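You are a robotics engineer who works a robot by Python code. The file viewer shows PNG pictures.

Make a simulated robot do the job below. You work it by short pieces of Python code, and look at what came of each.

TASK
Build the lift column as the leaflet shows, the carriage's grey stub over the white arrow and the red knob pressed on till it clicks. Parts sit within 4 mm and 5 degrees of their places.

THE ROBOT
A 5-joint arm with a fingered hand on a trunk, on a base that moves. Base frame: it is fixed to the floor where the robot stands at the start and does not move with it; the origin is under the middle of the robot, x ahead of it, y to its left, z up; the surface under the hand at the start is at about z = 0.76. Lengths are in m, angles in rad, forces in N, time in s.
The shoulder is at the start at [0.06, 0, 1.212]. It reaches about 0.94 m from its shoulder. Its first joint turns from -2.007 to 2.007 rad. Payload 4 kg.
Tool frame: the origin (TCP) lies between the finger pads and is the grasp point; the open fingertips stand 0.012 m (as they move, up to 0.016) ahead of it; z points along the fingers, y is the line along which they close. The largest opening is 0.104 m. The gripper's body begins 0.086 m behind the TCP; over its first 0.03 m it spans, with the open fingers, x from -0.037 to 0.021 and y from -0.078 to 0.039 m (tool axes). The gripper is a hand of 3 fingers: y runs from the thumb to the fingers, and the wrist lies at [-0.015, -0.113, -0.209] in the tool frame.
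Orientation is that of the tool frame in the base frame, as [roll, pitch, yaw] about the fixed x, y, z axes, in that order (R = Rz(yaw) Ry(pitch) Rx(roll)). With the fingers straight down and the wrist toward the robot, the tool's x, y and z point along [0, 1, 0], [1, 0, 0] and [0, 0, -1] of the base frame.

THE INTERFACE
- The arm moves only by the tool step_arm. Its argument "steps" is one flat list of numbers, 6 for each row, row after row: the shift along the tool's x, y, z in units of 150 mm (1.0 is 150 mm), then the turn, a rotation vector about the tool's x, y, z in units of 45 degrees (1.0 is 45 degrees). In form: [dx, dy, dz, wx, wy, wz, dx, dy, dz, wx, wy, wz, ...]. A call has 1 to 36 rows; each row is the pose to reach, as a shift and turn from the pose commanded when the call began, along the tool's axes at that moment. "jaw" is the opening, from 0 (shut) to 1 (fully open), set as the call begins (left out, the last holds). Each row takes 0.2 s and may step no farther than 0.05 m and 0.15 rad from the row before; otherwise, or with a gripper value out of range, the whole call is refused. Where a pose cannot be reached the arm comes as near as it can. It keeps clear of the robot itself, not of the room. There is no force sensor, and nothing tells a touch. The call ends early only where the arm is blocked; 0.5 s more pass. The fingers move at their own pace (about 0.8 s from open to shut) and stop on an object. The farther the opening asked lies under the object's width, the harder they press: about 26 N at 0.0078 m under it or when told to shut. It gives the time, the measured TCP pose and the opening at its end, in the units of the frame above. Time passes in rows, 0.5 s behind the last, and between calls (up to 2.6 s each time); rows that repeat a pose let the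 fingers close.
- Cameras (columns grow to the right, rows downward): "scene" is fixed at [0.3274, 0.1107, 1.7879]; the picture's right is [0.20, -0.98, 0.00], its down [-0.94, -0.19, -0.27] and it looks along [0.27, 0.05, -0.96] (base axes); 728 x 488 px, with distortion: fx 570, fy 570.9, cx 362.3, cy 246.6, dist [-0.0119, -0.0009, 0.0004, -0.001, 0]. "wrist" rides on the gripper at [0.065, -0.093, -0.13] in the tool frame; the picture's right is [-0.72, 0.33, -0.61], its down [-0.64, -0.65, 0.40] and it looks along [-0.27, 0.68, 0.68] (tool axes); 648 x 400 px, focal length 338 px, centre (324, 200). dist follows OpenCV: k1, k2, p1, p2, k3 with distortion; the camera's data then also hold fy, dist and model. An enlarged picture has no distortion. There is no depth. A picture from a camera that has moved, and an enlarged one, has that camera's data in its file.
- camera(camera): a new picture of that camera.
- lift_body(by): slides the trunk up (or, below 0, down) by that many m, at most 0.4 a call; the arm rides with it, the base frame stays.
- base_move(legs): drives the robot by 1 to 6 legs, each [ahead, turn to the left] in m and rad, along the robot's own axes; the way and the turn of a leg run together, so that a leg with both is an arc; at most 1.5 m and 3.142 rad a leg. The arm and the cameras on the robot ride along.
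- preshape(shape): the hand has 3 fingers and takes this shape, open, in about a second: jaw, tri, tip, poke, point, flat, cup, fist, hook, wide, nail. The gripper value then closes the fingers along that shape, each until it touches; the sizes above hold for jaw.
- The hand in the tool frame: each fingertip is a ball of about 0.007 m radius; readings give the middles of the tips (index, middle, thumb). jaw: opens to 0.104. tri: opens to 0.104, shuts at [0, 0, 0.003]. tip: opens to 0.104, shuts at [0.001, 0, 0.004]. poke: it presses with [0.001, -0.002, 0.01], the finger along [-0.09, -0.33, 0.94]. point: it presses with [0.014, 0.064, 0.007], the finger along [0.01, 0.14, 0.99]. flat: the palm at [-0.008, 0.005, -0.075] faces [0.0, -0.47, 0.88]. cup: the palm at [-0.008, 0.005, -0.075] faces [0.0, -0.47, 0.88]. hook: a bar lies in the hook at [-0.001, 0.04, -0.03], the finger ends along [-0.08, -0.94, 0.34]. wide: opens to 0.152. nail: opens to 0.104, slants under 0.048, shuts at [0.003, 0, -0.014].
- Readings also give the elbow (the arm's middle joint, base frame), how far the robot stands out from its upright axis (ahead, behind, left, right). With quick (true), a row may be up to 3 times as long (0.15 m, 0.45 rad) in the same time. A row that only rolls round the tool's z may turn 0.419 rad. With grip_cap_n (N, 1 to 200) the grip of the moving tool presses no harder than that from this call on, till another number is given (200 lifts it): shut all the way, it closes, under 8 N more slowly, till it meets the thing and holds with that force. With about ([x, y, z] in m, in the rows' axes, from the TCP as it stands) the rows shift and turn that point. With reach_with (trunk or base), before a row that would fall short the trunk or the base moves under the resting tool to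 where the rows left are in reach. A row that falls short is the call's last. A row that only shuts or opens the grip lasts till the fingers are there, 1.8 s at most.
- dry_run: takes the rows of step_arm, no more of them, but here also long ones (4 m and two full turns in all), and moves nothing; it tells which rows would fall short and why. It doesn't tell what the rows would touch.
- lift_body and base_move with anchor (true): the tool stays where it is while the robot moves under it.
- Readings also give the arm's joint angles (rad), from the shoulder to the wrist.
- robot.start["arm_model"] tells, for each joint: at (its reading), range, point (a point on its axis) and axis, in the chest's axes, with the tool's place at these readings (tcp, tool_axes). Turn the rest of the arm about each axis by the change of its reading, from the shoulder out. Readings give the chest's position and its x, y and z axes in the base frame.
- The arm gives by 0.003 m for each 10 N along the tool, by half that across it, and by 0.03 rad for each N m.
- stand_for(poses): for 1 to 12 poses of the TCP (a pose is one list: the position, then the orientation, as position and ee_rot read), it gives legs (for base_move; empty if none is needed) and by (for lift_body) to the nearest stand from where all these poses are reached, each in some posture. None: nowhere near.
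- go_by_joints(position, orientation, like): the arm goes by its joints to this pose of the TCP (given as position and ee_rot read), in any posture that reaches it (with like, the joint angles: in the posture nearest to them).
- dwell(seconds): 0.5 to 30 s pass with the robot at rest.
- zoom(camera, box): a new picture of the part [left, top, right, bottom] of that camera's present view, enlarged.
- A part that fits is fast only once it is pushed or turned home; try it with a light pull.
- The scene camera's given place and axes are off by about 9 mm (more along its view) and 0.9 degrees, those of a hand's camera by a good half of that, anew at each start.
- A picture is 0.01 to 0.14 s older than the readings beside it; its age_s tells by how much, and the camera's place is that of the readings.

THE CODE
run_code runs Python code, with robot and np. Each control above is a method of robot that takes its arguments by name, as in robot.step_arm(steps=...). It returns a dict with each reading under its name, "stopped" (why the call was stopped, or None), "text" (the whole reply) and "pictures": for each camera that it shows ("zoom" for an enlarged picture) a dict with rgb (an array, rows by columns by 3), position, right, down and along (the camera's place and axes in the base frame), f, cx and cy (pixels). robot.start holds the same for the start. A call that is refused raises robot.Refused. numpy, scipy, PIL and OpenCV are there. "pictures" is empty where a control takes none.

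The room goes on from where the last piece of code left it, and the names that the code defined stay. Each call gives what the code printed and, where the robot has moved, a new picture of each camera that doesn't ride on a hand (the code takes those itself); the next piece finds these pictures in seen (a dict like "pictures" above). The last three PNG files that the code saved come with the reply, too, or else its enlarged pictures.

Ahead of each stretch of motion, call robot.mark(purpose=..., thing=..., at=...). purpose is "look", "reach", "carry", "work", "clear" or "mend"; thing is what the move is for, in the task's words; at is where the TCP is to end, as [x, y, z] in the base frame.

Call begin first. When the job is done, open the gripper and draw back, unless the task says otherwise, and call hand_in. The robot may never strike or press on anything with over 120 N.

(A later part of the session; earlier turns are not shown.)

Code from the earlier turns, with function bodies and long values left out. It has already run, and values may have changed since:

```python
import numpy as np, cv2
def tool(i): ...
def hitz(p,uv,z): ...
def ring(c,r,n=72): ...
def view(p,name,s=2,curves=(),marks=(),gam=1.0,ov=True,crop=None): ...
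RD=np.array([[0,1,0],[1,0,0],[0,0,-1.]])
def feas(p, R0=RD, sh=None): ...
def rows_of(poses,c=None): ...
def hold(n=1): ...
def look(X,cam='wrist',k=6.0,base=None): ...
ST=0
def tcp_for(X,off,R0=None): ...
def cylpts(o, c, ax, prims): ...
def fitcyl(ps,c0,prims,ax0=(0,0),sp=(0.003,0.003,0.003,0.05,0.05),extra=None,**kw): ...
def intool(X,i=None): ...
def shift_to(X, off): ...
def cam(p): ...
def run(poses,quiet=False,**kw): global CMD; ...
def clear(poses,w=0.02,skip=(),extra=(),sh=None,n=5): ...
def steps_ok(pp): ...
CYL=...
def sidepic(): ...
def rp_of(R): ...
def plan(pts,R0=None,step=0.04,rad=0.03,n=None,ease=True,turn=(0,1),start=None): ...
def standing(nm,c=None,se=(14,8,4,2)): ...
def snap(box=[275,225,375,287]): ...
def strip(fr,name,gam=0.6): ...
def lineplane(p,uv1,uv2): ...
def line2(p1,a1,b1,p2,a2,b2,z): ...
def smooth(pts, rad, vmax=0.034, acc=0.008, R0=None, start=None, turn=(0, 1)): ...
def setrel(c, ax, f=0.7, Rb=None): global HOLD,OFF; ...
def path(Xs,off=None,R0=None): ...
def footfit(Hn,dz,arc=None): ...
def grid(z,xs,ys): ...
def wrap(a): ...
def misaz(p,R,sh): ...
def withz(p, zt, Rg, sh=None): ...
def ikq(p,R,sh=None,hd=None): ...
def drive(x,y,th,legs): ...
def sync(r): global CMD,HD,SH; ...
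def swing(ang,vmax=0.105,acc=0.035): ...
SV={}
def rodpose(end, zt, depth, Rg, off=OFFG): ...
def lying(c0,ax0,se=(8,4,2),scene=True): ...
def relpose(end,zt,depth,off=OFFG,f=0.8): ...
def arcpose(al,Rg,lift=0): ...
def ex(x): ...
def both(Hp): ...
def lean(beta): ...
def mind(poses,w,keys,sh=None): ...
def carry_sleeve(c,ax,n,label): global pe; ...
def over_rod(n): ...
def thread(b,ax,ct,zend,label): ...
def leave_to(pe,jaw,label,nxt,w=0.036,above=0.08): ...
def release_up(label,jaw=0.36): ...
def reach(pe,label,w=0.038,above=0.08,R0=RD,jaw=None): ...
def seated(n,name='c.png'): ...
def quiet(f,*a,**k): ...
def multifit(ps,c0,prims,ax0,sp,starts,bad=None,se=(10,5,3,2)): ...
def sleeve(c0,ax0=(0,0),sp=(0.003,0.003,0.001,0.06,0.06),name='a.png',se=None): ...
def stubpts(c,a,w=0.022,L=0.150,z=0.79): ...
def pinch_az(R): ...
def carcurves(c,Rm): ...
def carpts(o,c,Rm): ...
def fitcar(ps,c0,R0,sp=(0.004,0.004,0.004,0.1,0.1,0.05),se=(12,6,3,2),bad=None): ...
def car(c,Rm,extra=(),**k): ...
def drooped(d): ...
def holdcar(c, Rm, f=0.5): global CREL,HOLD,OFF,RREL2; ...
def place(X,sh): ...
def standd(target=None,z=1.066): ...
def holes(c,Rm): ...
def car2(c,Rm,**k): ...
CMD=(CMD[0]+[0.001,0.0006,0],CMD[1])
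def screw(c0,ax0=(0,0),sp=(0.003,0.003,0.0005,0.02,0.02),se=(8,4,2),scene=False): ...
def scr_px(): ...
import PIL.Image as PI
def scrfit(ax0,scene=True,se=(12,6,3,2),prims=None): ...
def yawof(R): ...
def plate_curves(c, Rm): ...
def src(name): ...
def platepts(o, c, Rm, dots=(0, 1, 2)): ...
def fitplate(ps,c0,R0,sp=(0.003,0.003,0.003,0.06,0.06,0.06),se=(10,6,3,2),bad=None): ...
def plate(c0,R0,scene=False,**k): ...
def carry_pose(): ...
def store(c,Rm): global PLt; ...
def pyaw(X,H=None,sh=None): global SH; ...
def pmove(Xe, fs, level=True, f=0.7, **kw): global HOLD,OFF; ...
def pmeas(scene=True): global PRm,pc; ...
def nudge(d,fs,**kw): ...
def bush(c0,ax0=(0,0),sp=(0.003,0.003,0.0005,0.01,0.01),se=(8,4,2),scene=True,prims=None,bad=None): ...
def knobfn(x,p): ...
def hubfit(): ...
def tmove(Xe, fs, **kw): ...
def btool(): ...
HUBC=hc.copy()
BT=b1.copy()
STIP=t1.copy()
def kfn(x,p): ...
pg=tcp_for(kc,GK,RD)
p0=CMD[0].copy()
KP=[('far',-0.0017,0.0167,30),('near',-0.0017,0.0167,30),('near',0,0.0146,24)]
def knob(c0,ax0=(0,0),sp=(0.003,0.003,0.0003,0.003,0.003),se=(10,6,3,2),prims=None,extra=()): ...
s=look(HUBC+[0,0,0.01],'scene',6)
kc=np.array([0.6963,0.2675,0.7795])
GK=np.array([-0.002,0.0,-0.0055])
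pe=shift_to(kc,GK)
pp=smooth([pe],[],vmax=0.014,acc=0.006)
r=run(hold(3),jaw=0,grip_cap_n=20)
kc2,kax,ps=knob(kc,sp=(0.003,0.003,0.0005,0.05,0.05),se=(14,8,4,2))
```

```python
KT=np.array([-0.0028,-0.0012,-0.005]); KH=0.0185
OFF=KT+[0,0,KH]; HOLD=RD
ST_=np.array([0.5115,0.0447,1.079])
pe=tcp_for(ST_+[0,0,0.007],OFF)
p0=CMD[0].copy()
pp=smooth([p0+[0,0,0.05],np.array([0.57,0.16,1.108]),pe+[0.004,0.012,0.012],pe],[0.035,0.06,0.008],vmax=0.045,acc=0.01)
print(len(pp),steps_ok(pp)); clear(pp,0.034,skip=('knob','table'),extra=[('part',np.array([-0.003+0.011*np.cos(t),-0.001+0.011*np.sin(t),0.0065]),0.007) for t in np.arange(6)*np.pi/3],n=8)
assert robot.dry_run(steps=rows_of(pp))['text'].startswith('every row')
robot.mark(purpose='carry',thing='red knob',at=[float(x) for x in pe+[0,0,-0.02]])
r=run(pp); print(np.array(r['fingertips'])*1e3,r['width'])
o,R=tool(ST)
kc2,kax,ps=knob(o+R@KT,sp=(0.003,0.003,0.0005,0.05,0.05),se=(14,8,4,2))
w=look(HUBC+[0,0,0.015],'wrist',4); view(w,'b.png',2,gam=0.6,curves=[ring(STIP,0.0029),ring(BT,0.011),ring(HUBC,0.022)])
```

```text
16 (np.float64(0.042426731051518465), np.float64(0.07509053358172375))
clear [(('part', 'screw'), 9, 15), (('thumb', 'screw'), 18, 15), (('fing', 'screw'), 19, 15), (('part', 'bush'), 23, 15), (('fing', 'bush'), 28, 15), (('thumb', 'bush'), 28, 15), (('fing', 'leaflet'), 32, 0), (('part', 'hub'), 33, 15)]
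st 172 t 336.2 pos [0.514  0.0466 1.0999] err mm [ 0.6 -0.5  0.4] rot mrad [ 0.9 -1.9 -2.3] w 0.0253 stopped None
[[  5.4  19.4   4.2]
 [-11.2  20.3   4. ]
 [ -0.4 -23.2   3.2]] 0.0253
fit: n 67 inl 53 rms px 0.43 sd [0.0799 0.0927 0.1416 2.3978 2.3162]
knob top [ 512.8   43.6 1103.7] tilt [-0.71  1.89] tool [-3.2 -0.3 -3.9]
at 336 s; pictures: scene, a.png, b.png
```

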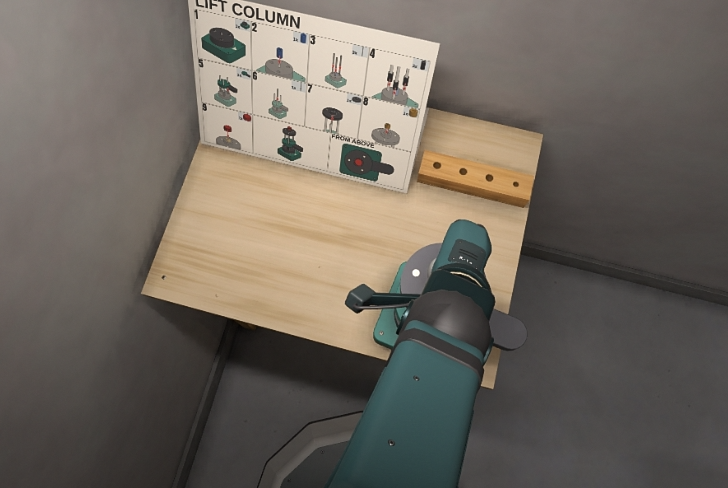

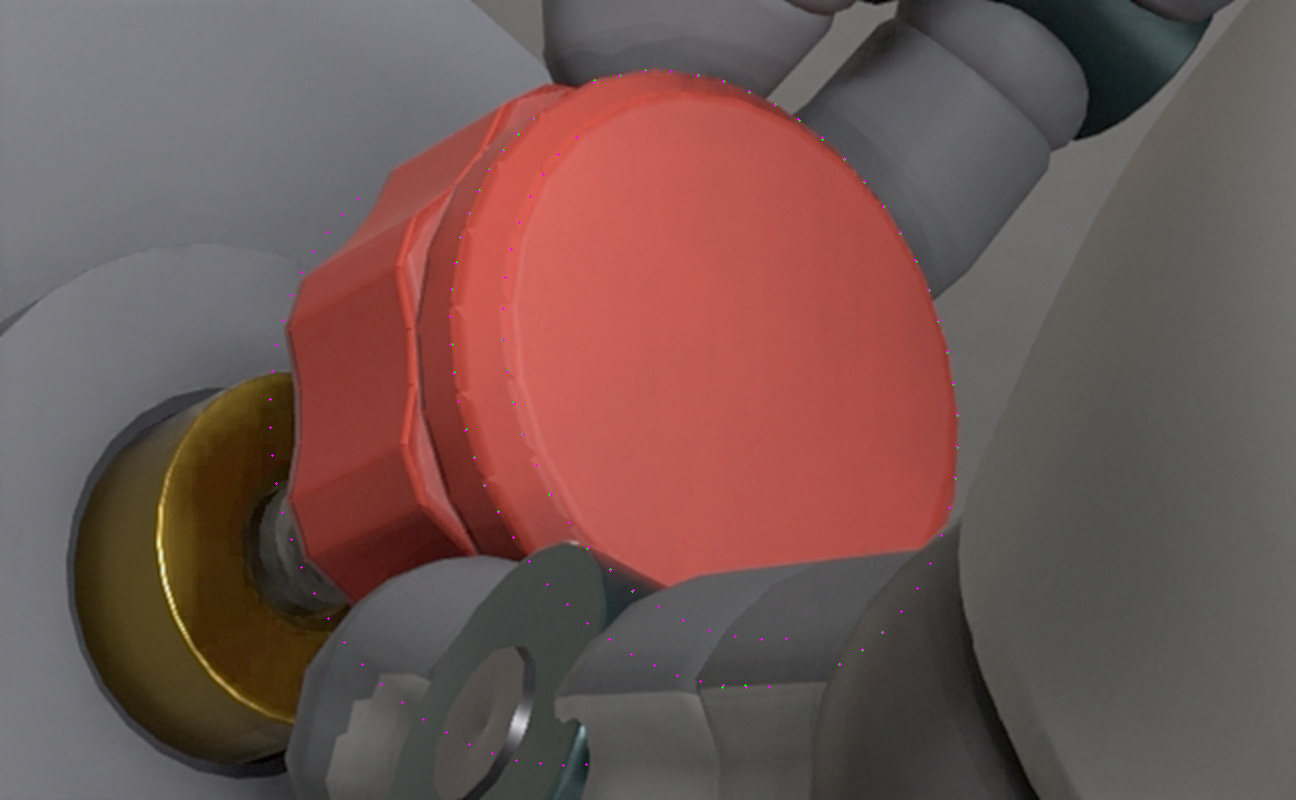

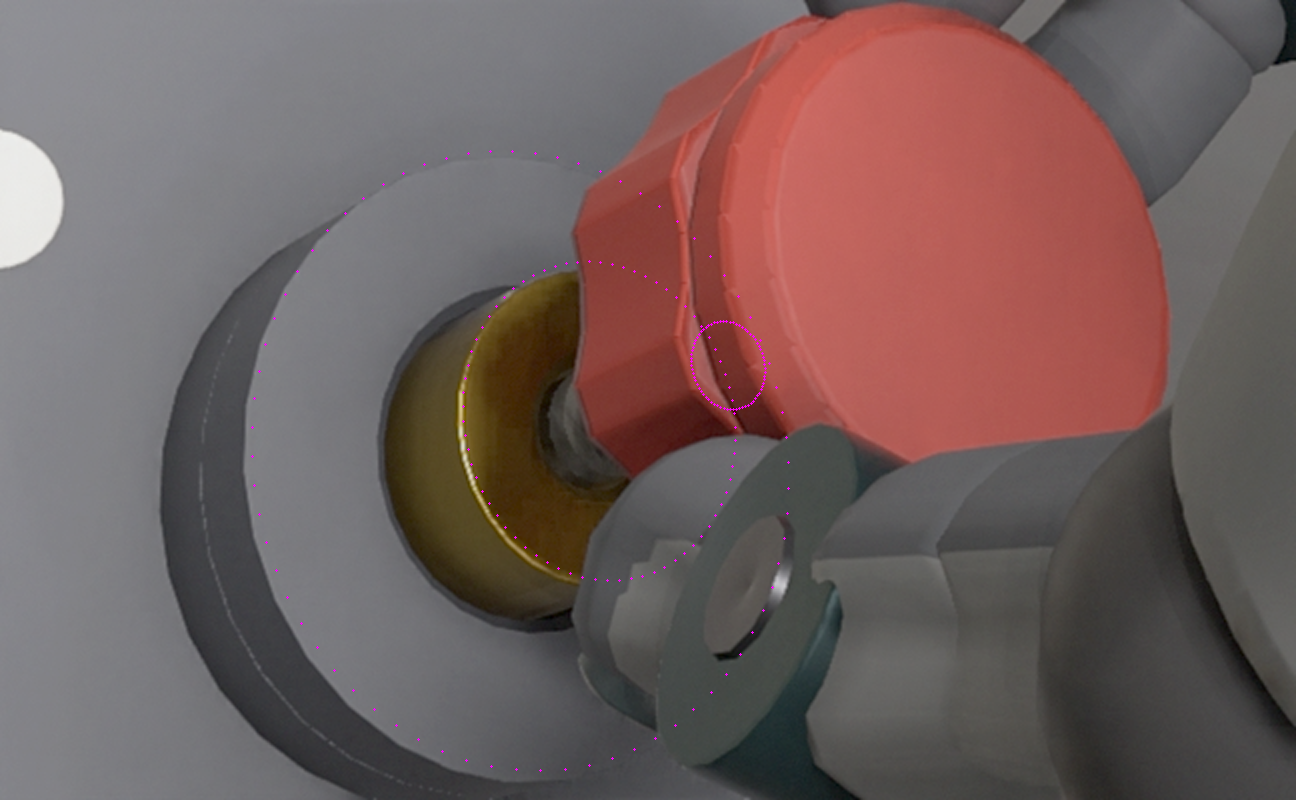

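```python
def toolpx(p,uvs,i):
    o,R=tool(i); C,A=cam(p)[0],cam(p)[1]; out=[]
    for uv in uvs:
        X=np.ravel(hitz(p,np.array(uv)/2,o[2]-0.0133)); out.append(np.round(R.T@(X-o)*1e3,2))
    return out
print(toolpx(SV['k_grip'],[(271,351),(272,523),(288,303),(288,580)],171))
print(toolpx(ps[0],[(287,327),(289,497),(302,280),(305,555)],ST))
w=look(HUBC+[0,0,0.01],'wrist',4)
hc,_,cv=fitcyl([w],HUBC,[('near',0,0.022,40)],sp=(0.003,0.003,0.0001,0.001,0.001),searches=(10,6,3,2))
b1,_,cv1=fitcyl([w],BT,[('near',0,0.0109,30)],sp=(0.003,0.003,0.0001,0.001,0.001),searches=(8,5,3,2))
o,R=tool(ST)
print(hc,b1,'knob bottom',o+R@np.array([-0.003,-0.0009,0.014]))
view(w,'b.png',2,gam=0.6,curves=[cv[0],cv1[0]])
```

```text
[array([14.27, -5.64, 13.32]), array([  9.56, -13.7 ,  13.3 ]), array([14.76, -2.64, 13.32]), array([  7.27, -15.75,  13.29])]
[array([13.97, -5.3 , 13.31]), array([  9.26, -13.26,  13.29]), array([14.52, -2.42, 13.32]), array([  6.93, -15.36,  13.29])]
fit: n 40 inl 40 rms px 0.25 sd [0.0335 0.0409 0.097  0.9925 0.9925]
fit: n 26 inl 22 rms px 0.43 sd [0.0459 0.0525 0.0997 0.9994 0.9991]
[0.5113 0.0445 1.0533] [0.5117 0.0448 1.0631] knob bottom [0.5124 0.044  1.0858]
at 336 s; pictures: b.png
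```

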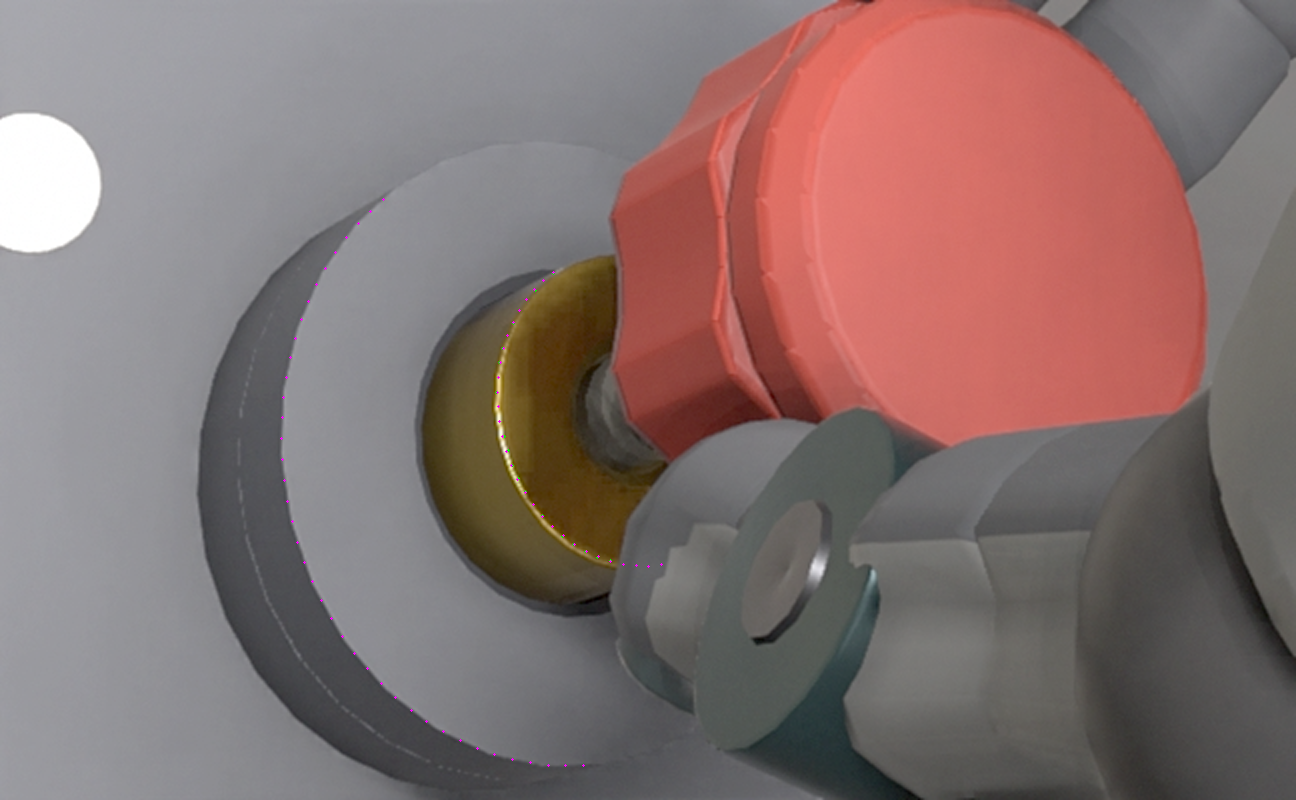

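```python
r=nudge([-0.001,0.0008,-0.013],(0.17,0.35,0.56,0.78,1.0))
def kmeas(**k):
    o,R=tool(ST)
    c,ax,ps=knob(o+R@KT,sp=(0.001,0.001,0.002,0.03,0.03),se=(14,8,4,2))
    w=look(HUBC+[0,0,0.012],'wrist',4); view(w,'b.png',2,gam=0.6,curves=[ring(b1,0.011),ring(hc,0.022)])
    return c,ax
kc2,kax=kmeas()
```

```text
st 173 t 337.6 pos [0.512  0.0476 1.0858] err mm [-0.4 -0.2 -0.7] rot mrad [ 2.5  0.1 -2.5] w 0.0253 stopped None
[[  5.4  19.4   4.2]
 [-11.2  20.3   4. ]
 [ -0.4 -23.2   3.2]] 0.0253
fit: n 67 inl 53 rms px 0.42 sd [0.0766 0.0937 0.144  2.3007 2.0536]
knob top [ 510.9   44.5 1089.5] tilt [-0.4   1.87] tool [-3.3 -0.2 -3.8]
at 338 s; pictures: scene, a.png, b.png
```

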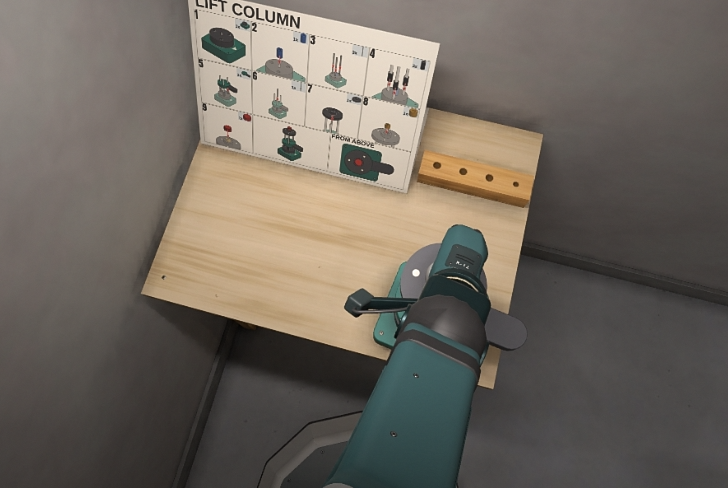

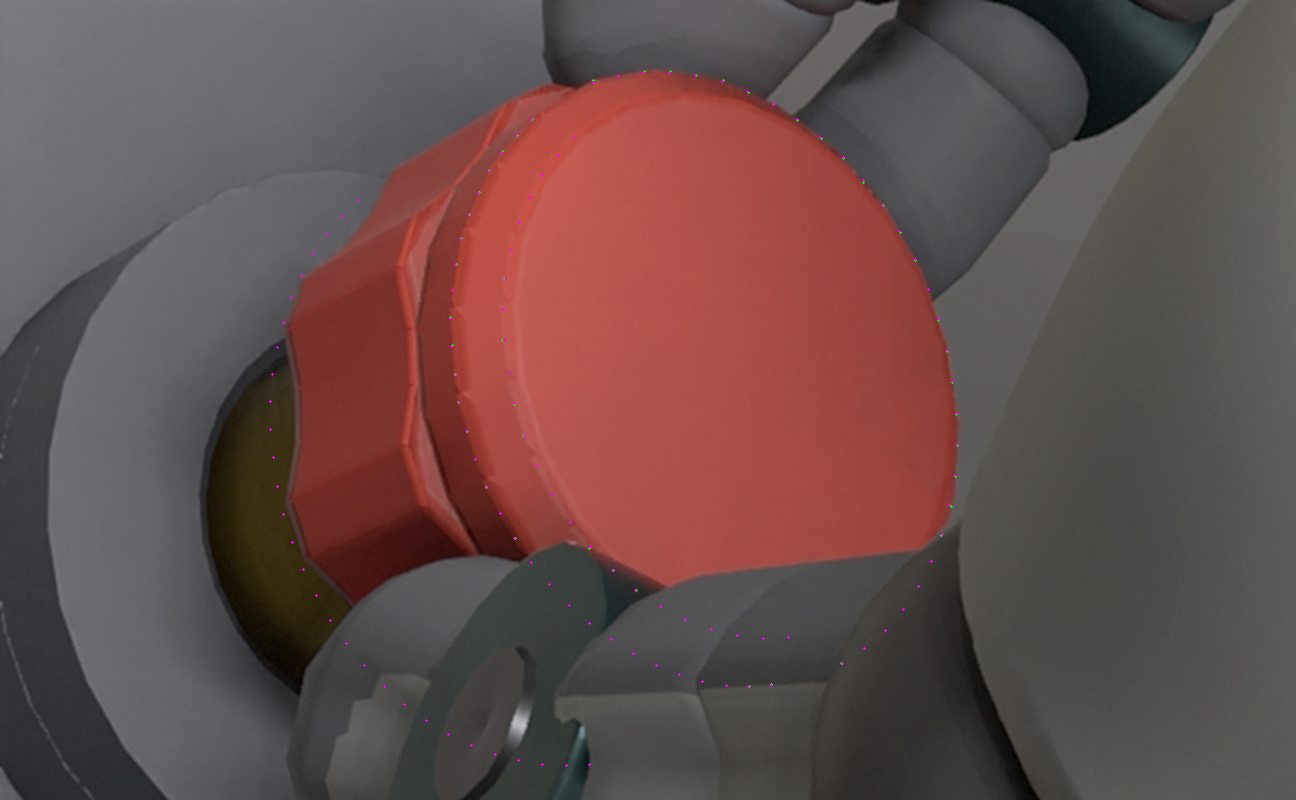

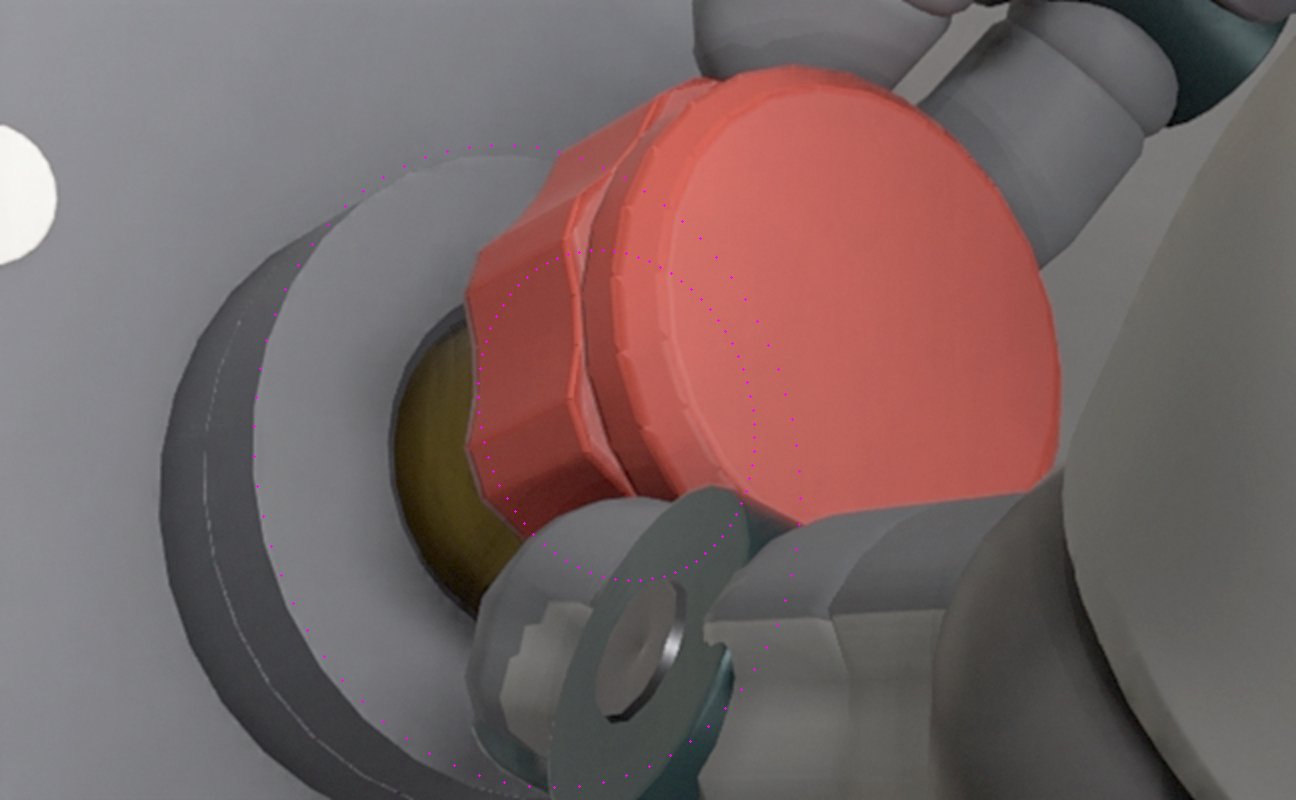

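```python
robot.mark(purpose='work',thing='red knob',at=[float(x) for x in CMD[0]+[0,0,-0.008]])
r=nudge([0.0005,0.0,-0.011],(0.25,0.5,0.7,0.87,1.0),grip_cap_n=200)
kc2,kax=kmeas()
```

```text
st 174 t 338.8 pos [0.5131 0.0473 1.0791] err mm [ 0.2 -0.6  3.6] rot mrad [ 0.7 -5.1 -3.1] w 0.0246 stopped None
[[  5.4  19.4   4.2]
 [-11.2  20.3   4. ]
 [  0.2 -22.5   2.9]] 0.0246
fit: n 65 inl 48 rms px 0.38 sd [0.0852 0.0983 0.1507 2.2153 2.0491]
knob top [ 511.1   45.2 1085.3] tilt [-0.46  0.08] tool [-2.5 -1.3 -6.3]
at 339 s; pictures: scene, a.png, b.png
```

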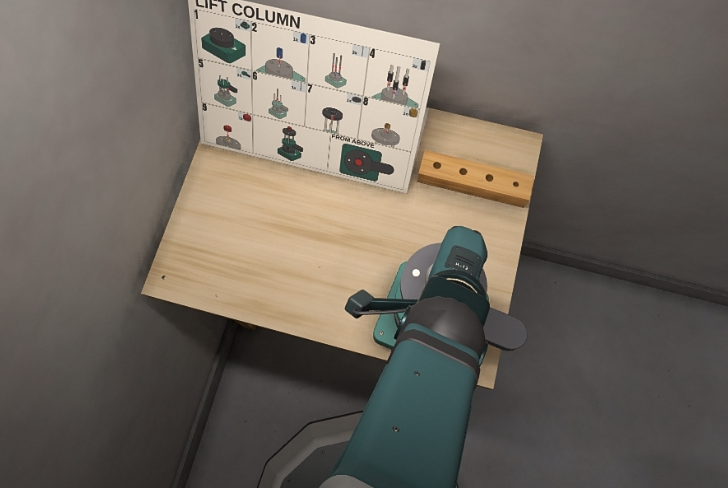

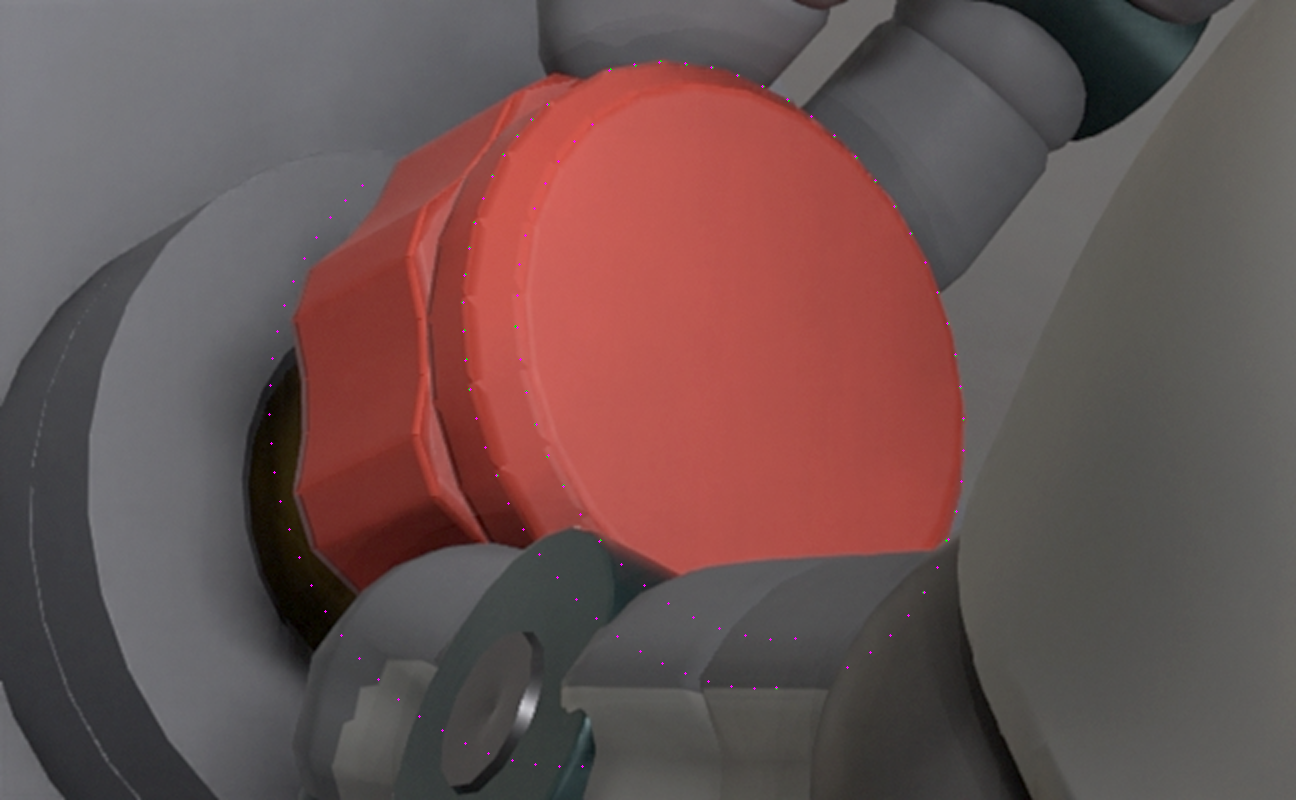

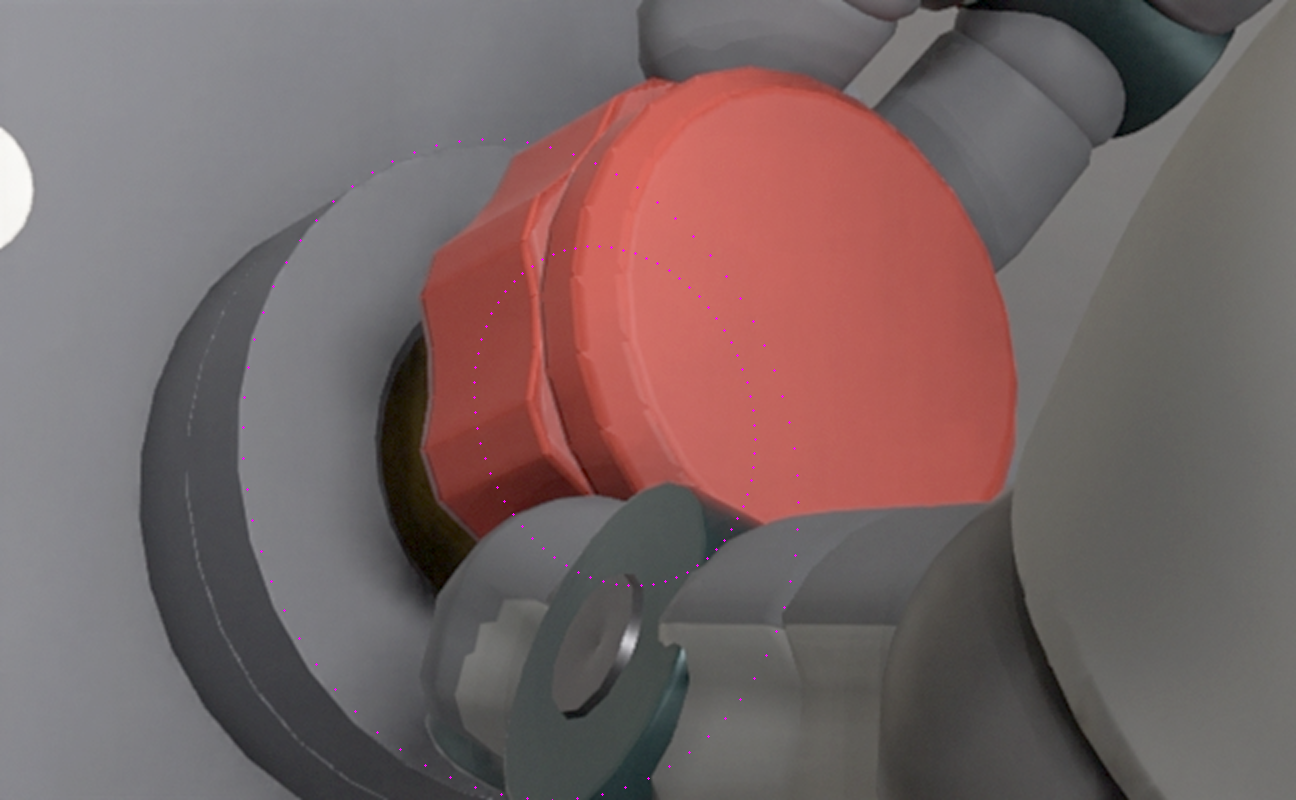

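```python
def krel():
    # knob's flute corner and cap against the hub, in one picture
    w=look(HUBC+[0,0,0.012],'wrist',4)
    h,_,cv=fitcyl([w],hc,[('near',0,0.022,40)],sp=(0.003,0.003,0.0001,0.001,0.001),searches=(10,6,3,2))
    o,R=tool(ST); k0=np.r_[h[:2],1.085]
    best=None
    for dz in (-0.003,-0.0015,0,0.0015):
        k,_,cv1=quiet(fitcyl,[w],k0+[0,0,dz],KP,sp=(0.0003,0.0003,0.003,0.002,0.002),searches=(10,6,3,2)); n=len(w['ov'][0])
        if best is None or n>best[0]: best=(n,k,cv1)
    n,k,cv1=best
    print('hub',np.round(h*1e3,1),'knob',np.round(k*1e3,1),'rel',np.round((k-h)*1e3,2),n)
    view(w,'b.png',2,gam=0.6,curves=[cv[0],cv1[0]]); return k-h
d0=krel()
r=nudge([0,0,-0.007],(0.35,0.7,1.0,1.0))
d1=krel()
```

```text
fit: n 35 inl 35 rms px 0.28 sd [0.0409 0.0456 0.0979 0.996  0.9908]
hub [ 510.8   44.7 1053.3] knob [ 511.    45.4 1085.6] rel [ 0.17  0.65 32.26] 51
st 175 t 339.7 pos [0.5136 0.0471 1.077 ] err mm [ 0.7 -0.7  8.5] rot mrad [ -0.9 -11.4  -1.6] w 0.0253 stopped None
[[  5.4  19.4   4.2]
 [-11.2  20.3   4. ]
 [ -0.5 -23.4   2.1]] 0.0253
fit: n 36 inl 35 rms px 0.31 sd [0.0438 0.0458 0.0981 0.9964 0.99  ]
hub [ 511.5   44.6 1053.3] knob [ 512.2   44.1 1083.4] rel [ 0.7  -0.54 30.08] 52
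at 340 s; pictures: scene, b.png
```

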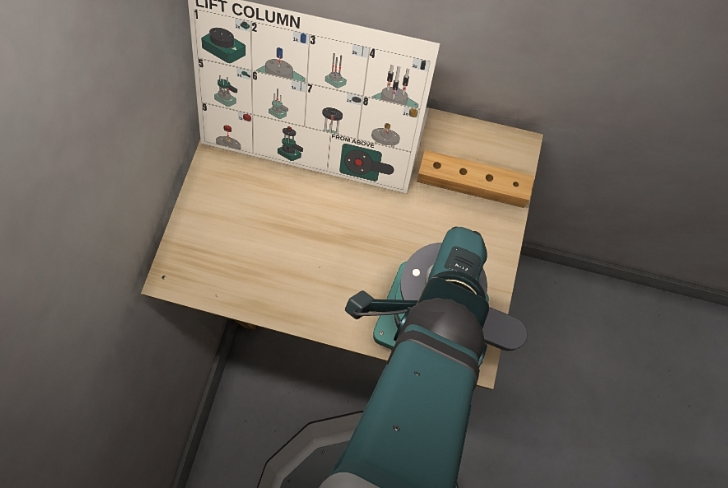

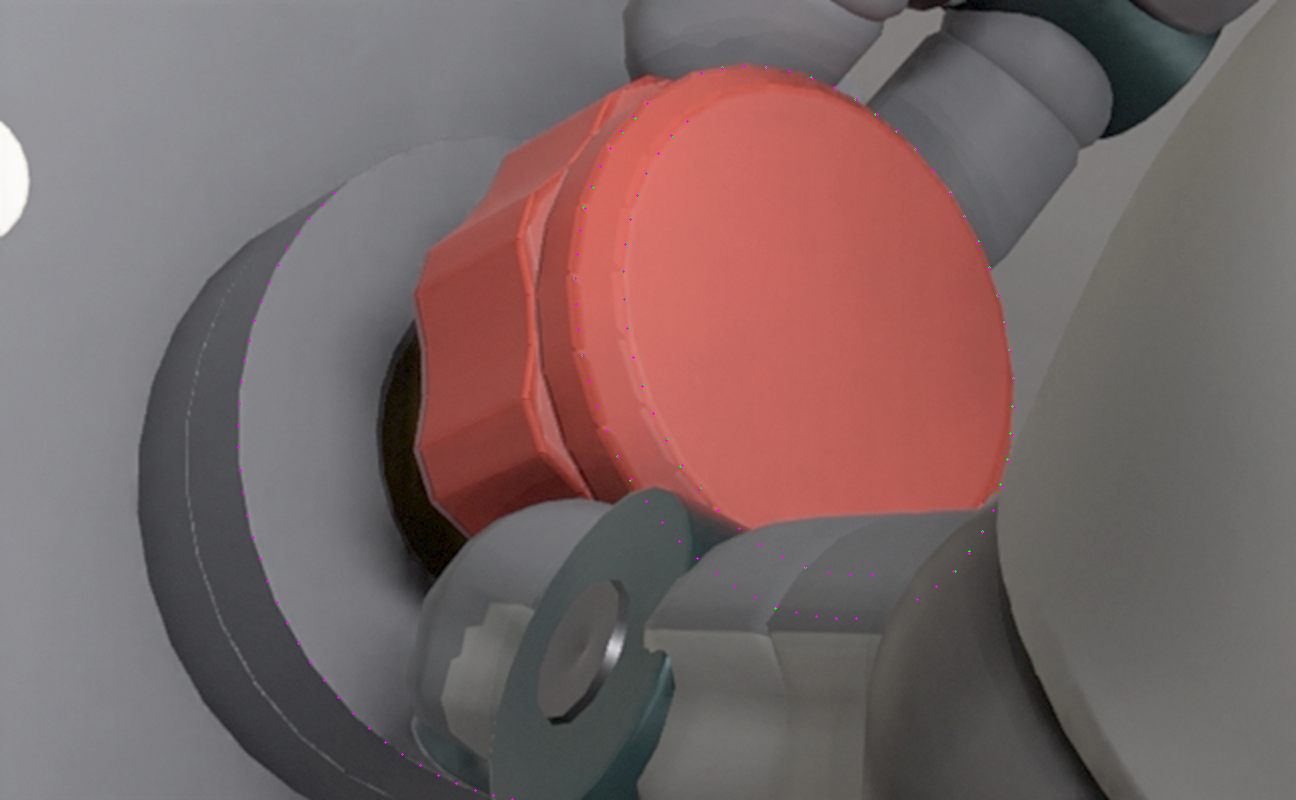

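```python
r=nudge([0,0.0003,0.0148],(0.3,0.6,0.8,0.92,1.0))
d2=krel()
w=robot.camera(camera='wrist')['pictures']['wrist']
PI.fromarray((255*(w['rgb']/255.)**0.6).astype('uint8')).resize((1296,800),PI.BICUBIC).save('a.png')
```

```text
st 176 t 340.9 pos [0.5125 0.0476 1.0834] err mm [-0.4 -0.6  0.1] rot mrad [ 0.9 -1.4 -3.8] w 0.0245 stopped None
[[  5.4  19.4   4.2]
 [-12.5  20.8   4.2]
 [  0.2 -23.5   3. ]] 0.0245
fit: n 38 inl 36 rms px 0.30 sd [0.0406 0.0443 0.0977 0.9956 0.99  ]
hub [ 511.3   44.2 1053.3] knob [ 510.4   45.2 1088.8] rel [-0.83  0.98 35.53] 49
at 341 s; pictures: scene, b.png, a.png
```

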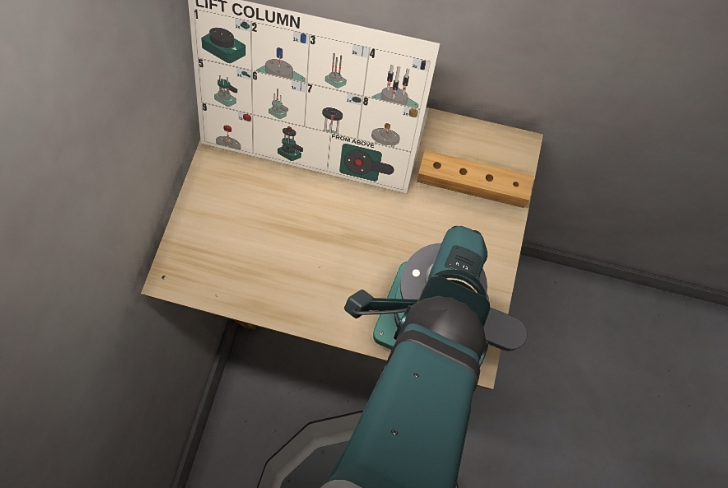

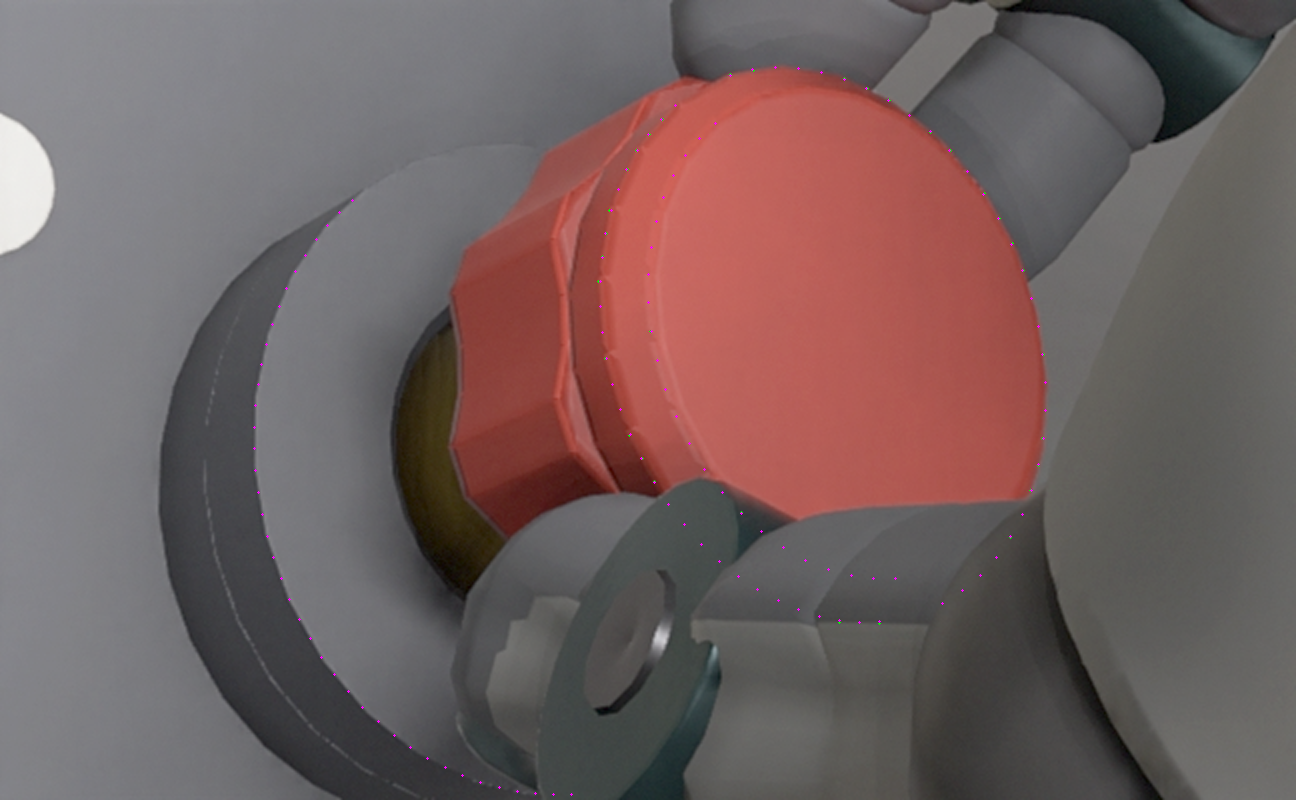

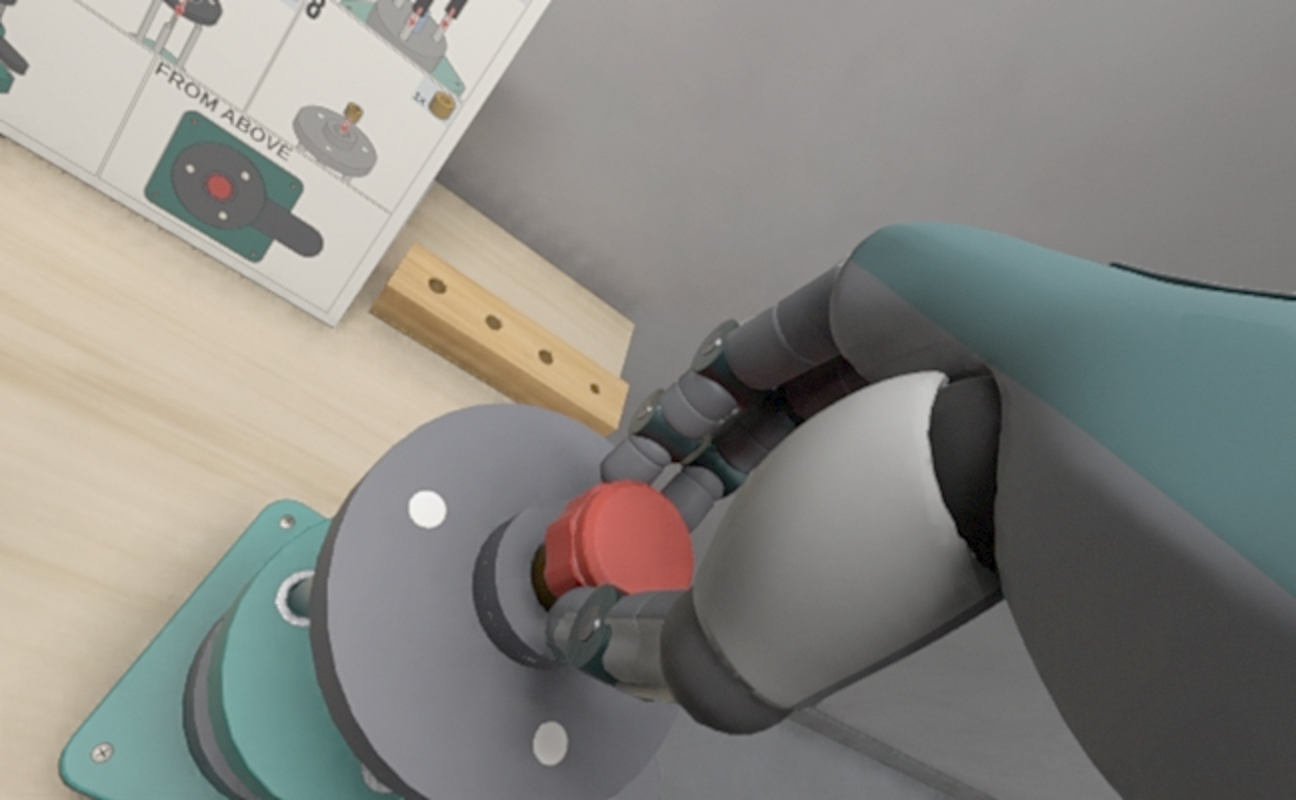

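```python
wc=look(HUBC,'wrist',2); o,R=tool(ST); CAMT=R.T@(cam(wc)[0]-o); CAMR=R.T@cam(wc)[1]; print(CAMT)
AX=np.array([0.5113,0.0447,0.0])
KG=AX+[0,0,1.0755]   # grip centre on the seated knob
GG=np.array([-0.0025,-0.0008,0.0035])
for b in (-10,-14,-17,-20):
    H=lean(np.radians(b)); p=tcp_for(KG,GG,H); Rr=feas(p,H); C=p+Rr@CAMT; v=C-AX; az=np.degrees(np.arctan2(v[1],v[0])); L=np.hypot(*v[:2]); Hh=C[2]-0.9275
    e=np.r_[v[:2]/L,0]
    d=(Rr@CAMR).T@(AX+[0,0,0.9275]-C)
    print(b,'az',round(az),'visible from r >',round((0.058-L*0.1125/Hh)/(1-0.1125/Hh)*1e3,1),'px',np.round(324+338*d[0]/d[2]),np.round(200+338*d[1]/d[2]),ikq(p,Rr))
    clear([(p,Rr)],0.044,skip=('knob',),n=4)
```

```text
[ 0.0621 -0.0892 -0.1283]
-10 az 134 visible from r > 10.0 px 174.0 304.0 [1.6855 0.1713 2.2885 0.0155 0.285  0.3549]
clear [(('fing', 'bush'), 14, 0), (('thumb', 'bush'), 14, 0), (('fing', 'hub'), 14, 0), (('thumb', 'hub'), 15, 0)]
-14 az 137 visible from r > 3.6 px 164.0 296.0 [ 1.6761  0.1672  2.3029 -0.0135  0.3928  0.3505]
clear [(('fing', 'bush'), 14, 0), (('fing', 'hub'), 14, 0), (('thumb', 'bush'), 14, 0), (('thumb', 'hub'), 15, 0)]
-17 az 139 visible from r > -1.7 px 156.0 290.0 [ 1.6695  0.1637  2.3173 -0.0418  0.47    0.3462]
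clear [(('fing', 'hub'), 13, 0), (('fing', 'bush'), 13, 0), (('thumb', 'bush'), 14, 0), (('thumb', 'hub'), 15, 0)]
-20 az 141 visible from r > -7.5 px 149.0 283.0 [ 1.6632  0.16    2.3342 -0.0753  0.5439  0.341 ]
clear [(('fing', 'hub'), 13, 0), (('fing', 'bush'), 13, 0), (('thumb', 'bush'), 14, 0), (('thumb', 'hub'), 15, 0)]
at 341 s; pictures: 1084_zoom.png
```

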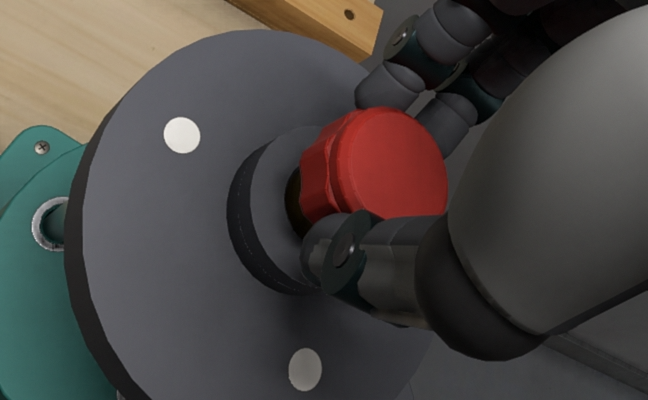

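```python
for b in (-24,-27,-30):
    H=lean(np.radians(b)); p=tcp_for(KG,GG,H); Rr=feas(p,H); C=p+Rr@CAMT; v=C-AX; az=np.degrees(np.arctan2(v[1],v[0])); L=np.hypot(*v[:2]); Hh=C[2]-0.9275
    d=(Rr@CAMR).T@(AX+[0,0,0.9275]-C)
    print(b,'az',round(az),'visible from r >',round((0.058-L*0.096/Hh)/(1-0.096/Hh)*1e3,1),'px',np.round(324+338*d[0]/d[2]),np.round(200+338*d[1]/d[2]),ikq(p,Rr))
    clear([(p,Rr)],0.046,skip=('knob',),n=4)
CYL['knob']=(AX,0.018,1.066,1.085)
p0=CMD[0].copy()
pp=[(p0+[0,0,-dz],feas(p0,RD)) for dz in (0.0025,0.004,0.004)]
st=pp[-1][0]+pp[-1][1]@GG; print(st)
KG=AX+[0,0,1.075]
for f in (0.08,0.26,0.48,0.7,0.88,1.0):
    H=lean(np.radians(-27*f)); X=st+(KG-st)*f; p=tcp_for(X,GG,H); pp.append((p,feas(p,H)))
print(steps_ok(pp)); clear(pp[3:],0.047,n=6)
print(robot.dry_run(steps=rows_of(pp))['text'])
```

```text
-24 az 144 visible from r > 2.0 px 139.0 274.0 [ 1.6554  0.1556  2.36   -0.1278  0.6369  0.3332]
clear [(('fing', 'hub'), 13, 0), (('fing', 'bush'), 14, 0), (('thumb', 'bush'), 14, 0), (('thumb', 'hub'), 15, 0)]
-27 az 146 visible from r > -3.0 px 131.0 267.0 [ 1.6501  0.1532  2.3812 -0.1726  0.7025  0.3267]
clear [(('fing', 'hub'), 12, 0), (('fing', 'bush'), 14, 0), (('thumb', 'bush'), 14, 0), (('thumb', 'hub'), 15, 0)]
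-30 az 147 visible from r > -8.4 px 124.0 260.0 [ 1.6451  0.1519  2.4036 -0.2217  0.7646  0.3197]
clear [(('fing', 'hub'), 12, 0), (('fing', 'bush'), 14, 0), (('thumb', 'bush'), 14, 0), (('thumb', 'hub'), 15, 0)]
[0.5115 0.046  1.0758]
(np.float64(0.0024999999999999467), np.float64(0.17577336101463065))
clear [(('thumb', 'knob'), 4, 3), (('fing', 'knob'), 6, 0), (('fing', 'hub'), 12, 5), (('fing', 'bush'), 14, 5), (('thumb', 'bush'), 15, 5), (('thumb', 'hub'), 15, 5)]
every row is in reach
fingertips at the last pose, as now bent (base frame): [[0.528, 0.058, 1.071], [0.534, 0.043, 1.079], [0.49, 0.039, 1.074]]
at 341 s; pictures: scene
```

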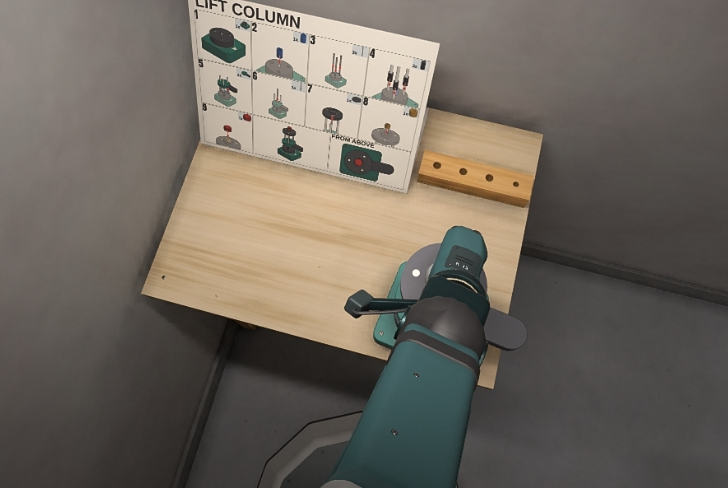

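```python
pp=[(p0+[0,0,-dz],feas(p0,RD)) for dz in (0.0025,0.004,0.004)]
for f in (0.06,0.19,0.35,0.51,0.67,0.82,0.94,1.0):
    H=lean(np.radians(-26*f)); X=st+(KG-st)*f; p=tcp_for(X,GG,H); pp.append((p,feas(p,H)))
print(steps_ok(pp)); assert steps_ok(pp)[1]<0.14
assert robot.dry_run(steps=rows_of(pp))['text'].startswith('every row')
robot.mark(purpose='work',thing='red knob',at=[float(x) for x in pp[-1][0]])
r=run(pp,jaw=0.46); HOLD=lean(np.radians(-26))
FL=AX+[0,0,0.9275]
F0=look(FL,'wrist',6); view(F0,'a.png',2,gam=0.5,curves=[ring(FL,0.011)])
d3=krel()
print(intool(KG)*1e3)
```

```text
(np.float64(0.0024999999999999467), np.float64(0.1258016419729589))
st 177 t 343.5 pos [0.5109 0.0481 1.077 ] err mm [-0.1 -0.4 -0.1] rot mrad [ 1.2  4.3 -0.9] w 0.0479 stopped None
fit: n 40 inl 39 rms px 0.22 sd [0.0801 0.0616 0.0927 0.9656 0.9728]
hub [ 511.    45.2 1053.3] knob [ 510.7   45.8 1084.5] rel [-0.3   0.56 31.25] 57
[-2.1873 -0.6131  3.2803]
at 344 s; pictures: scene, a.png, b.png
```

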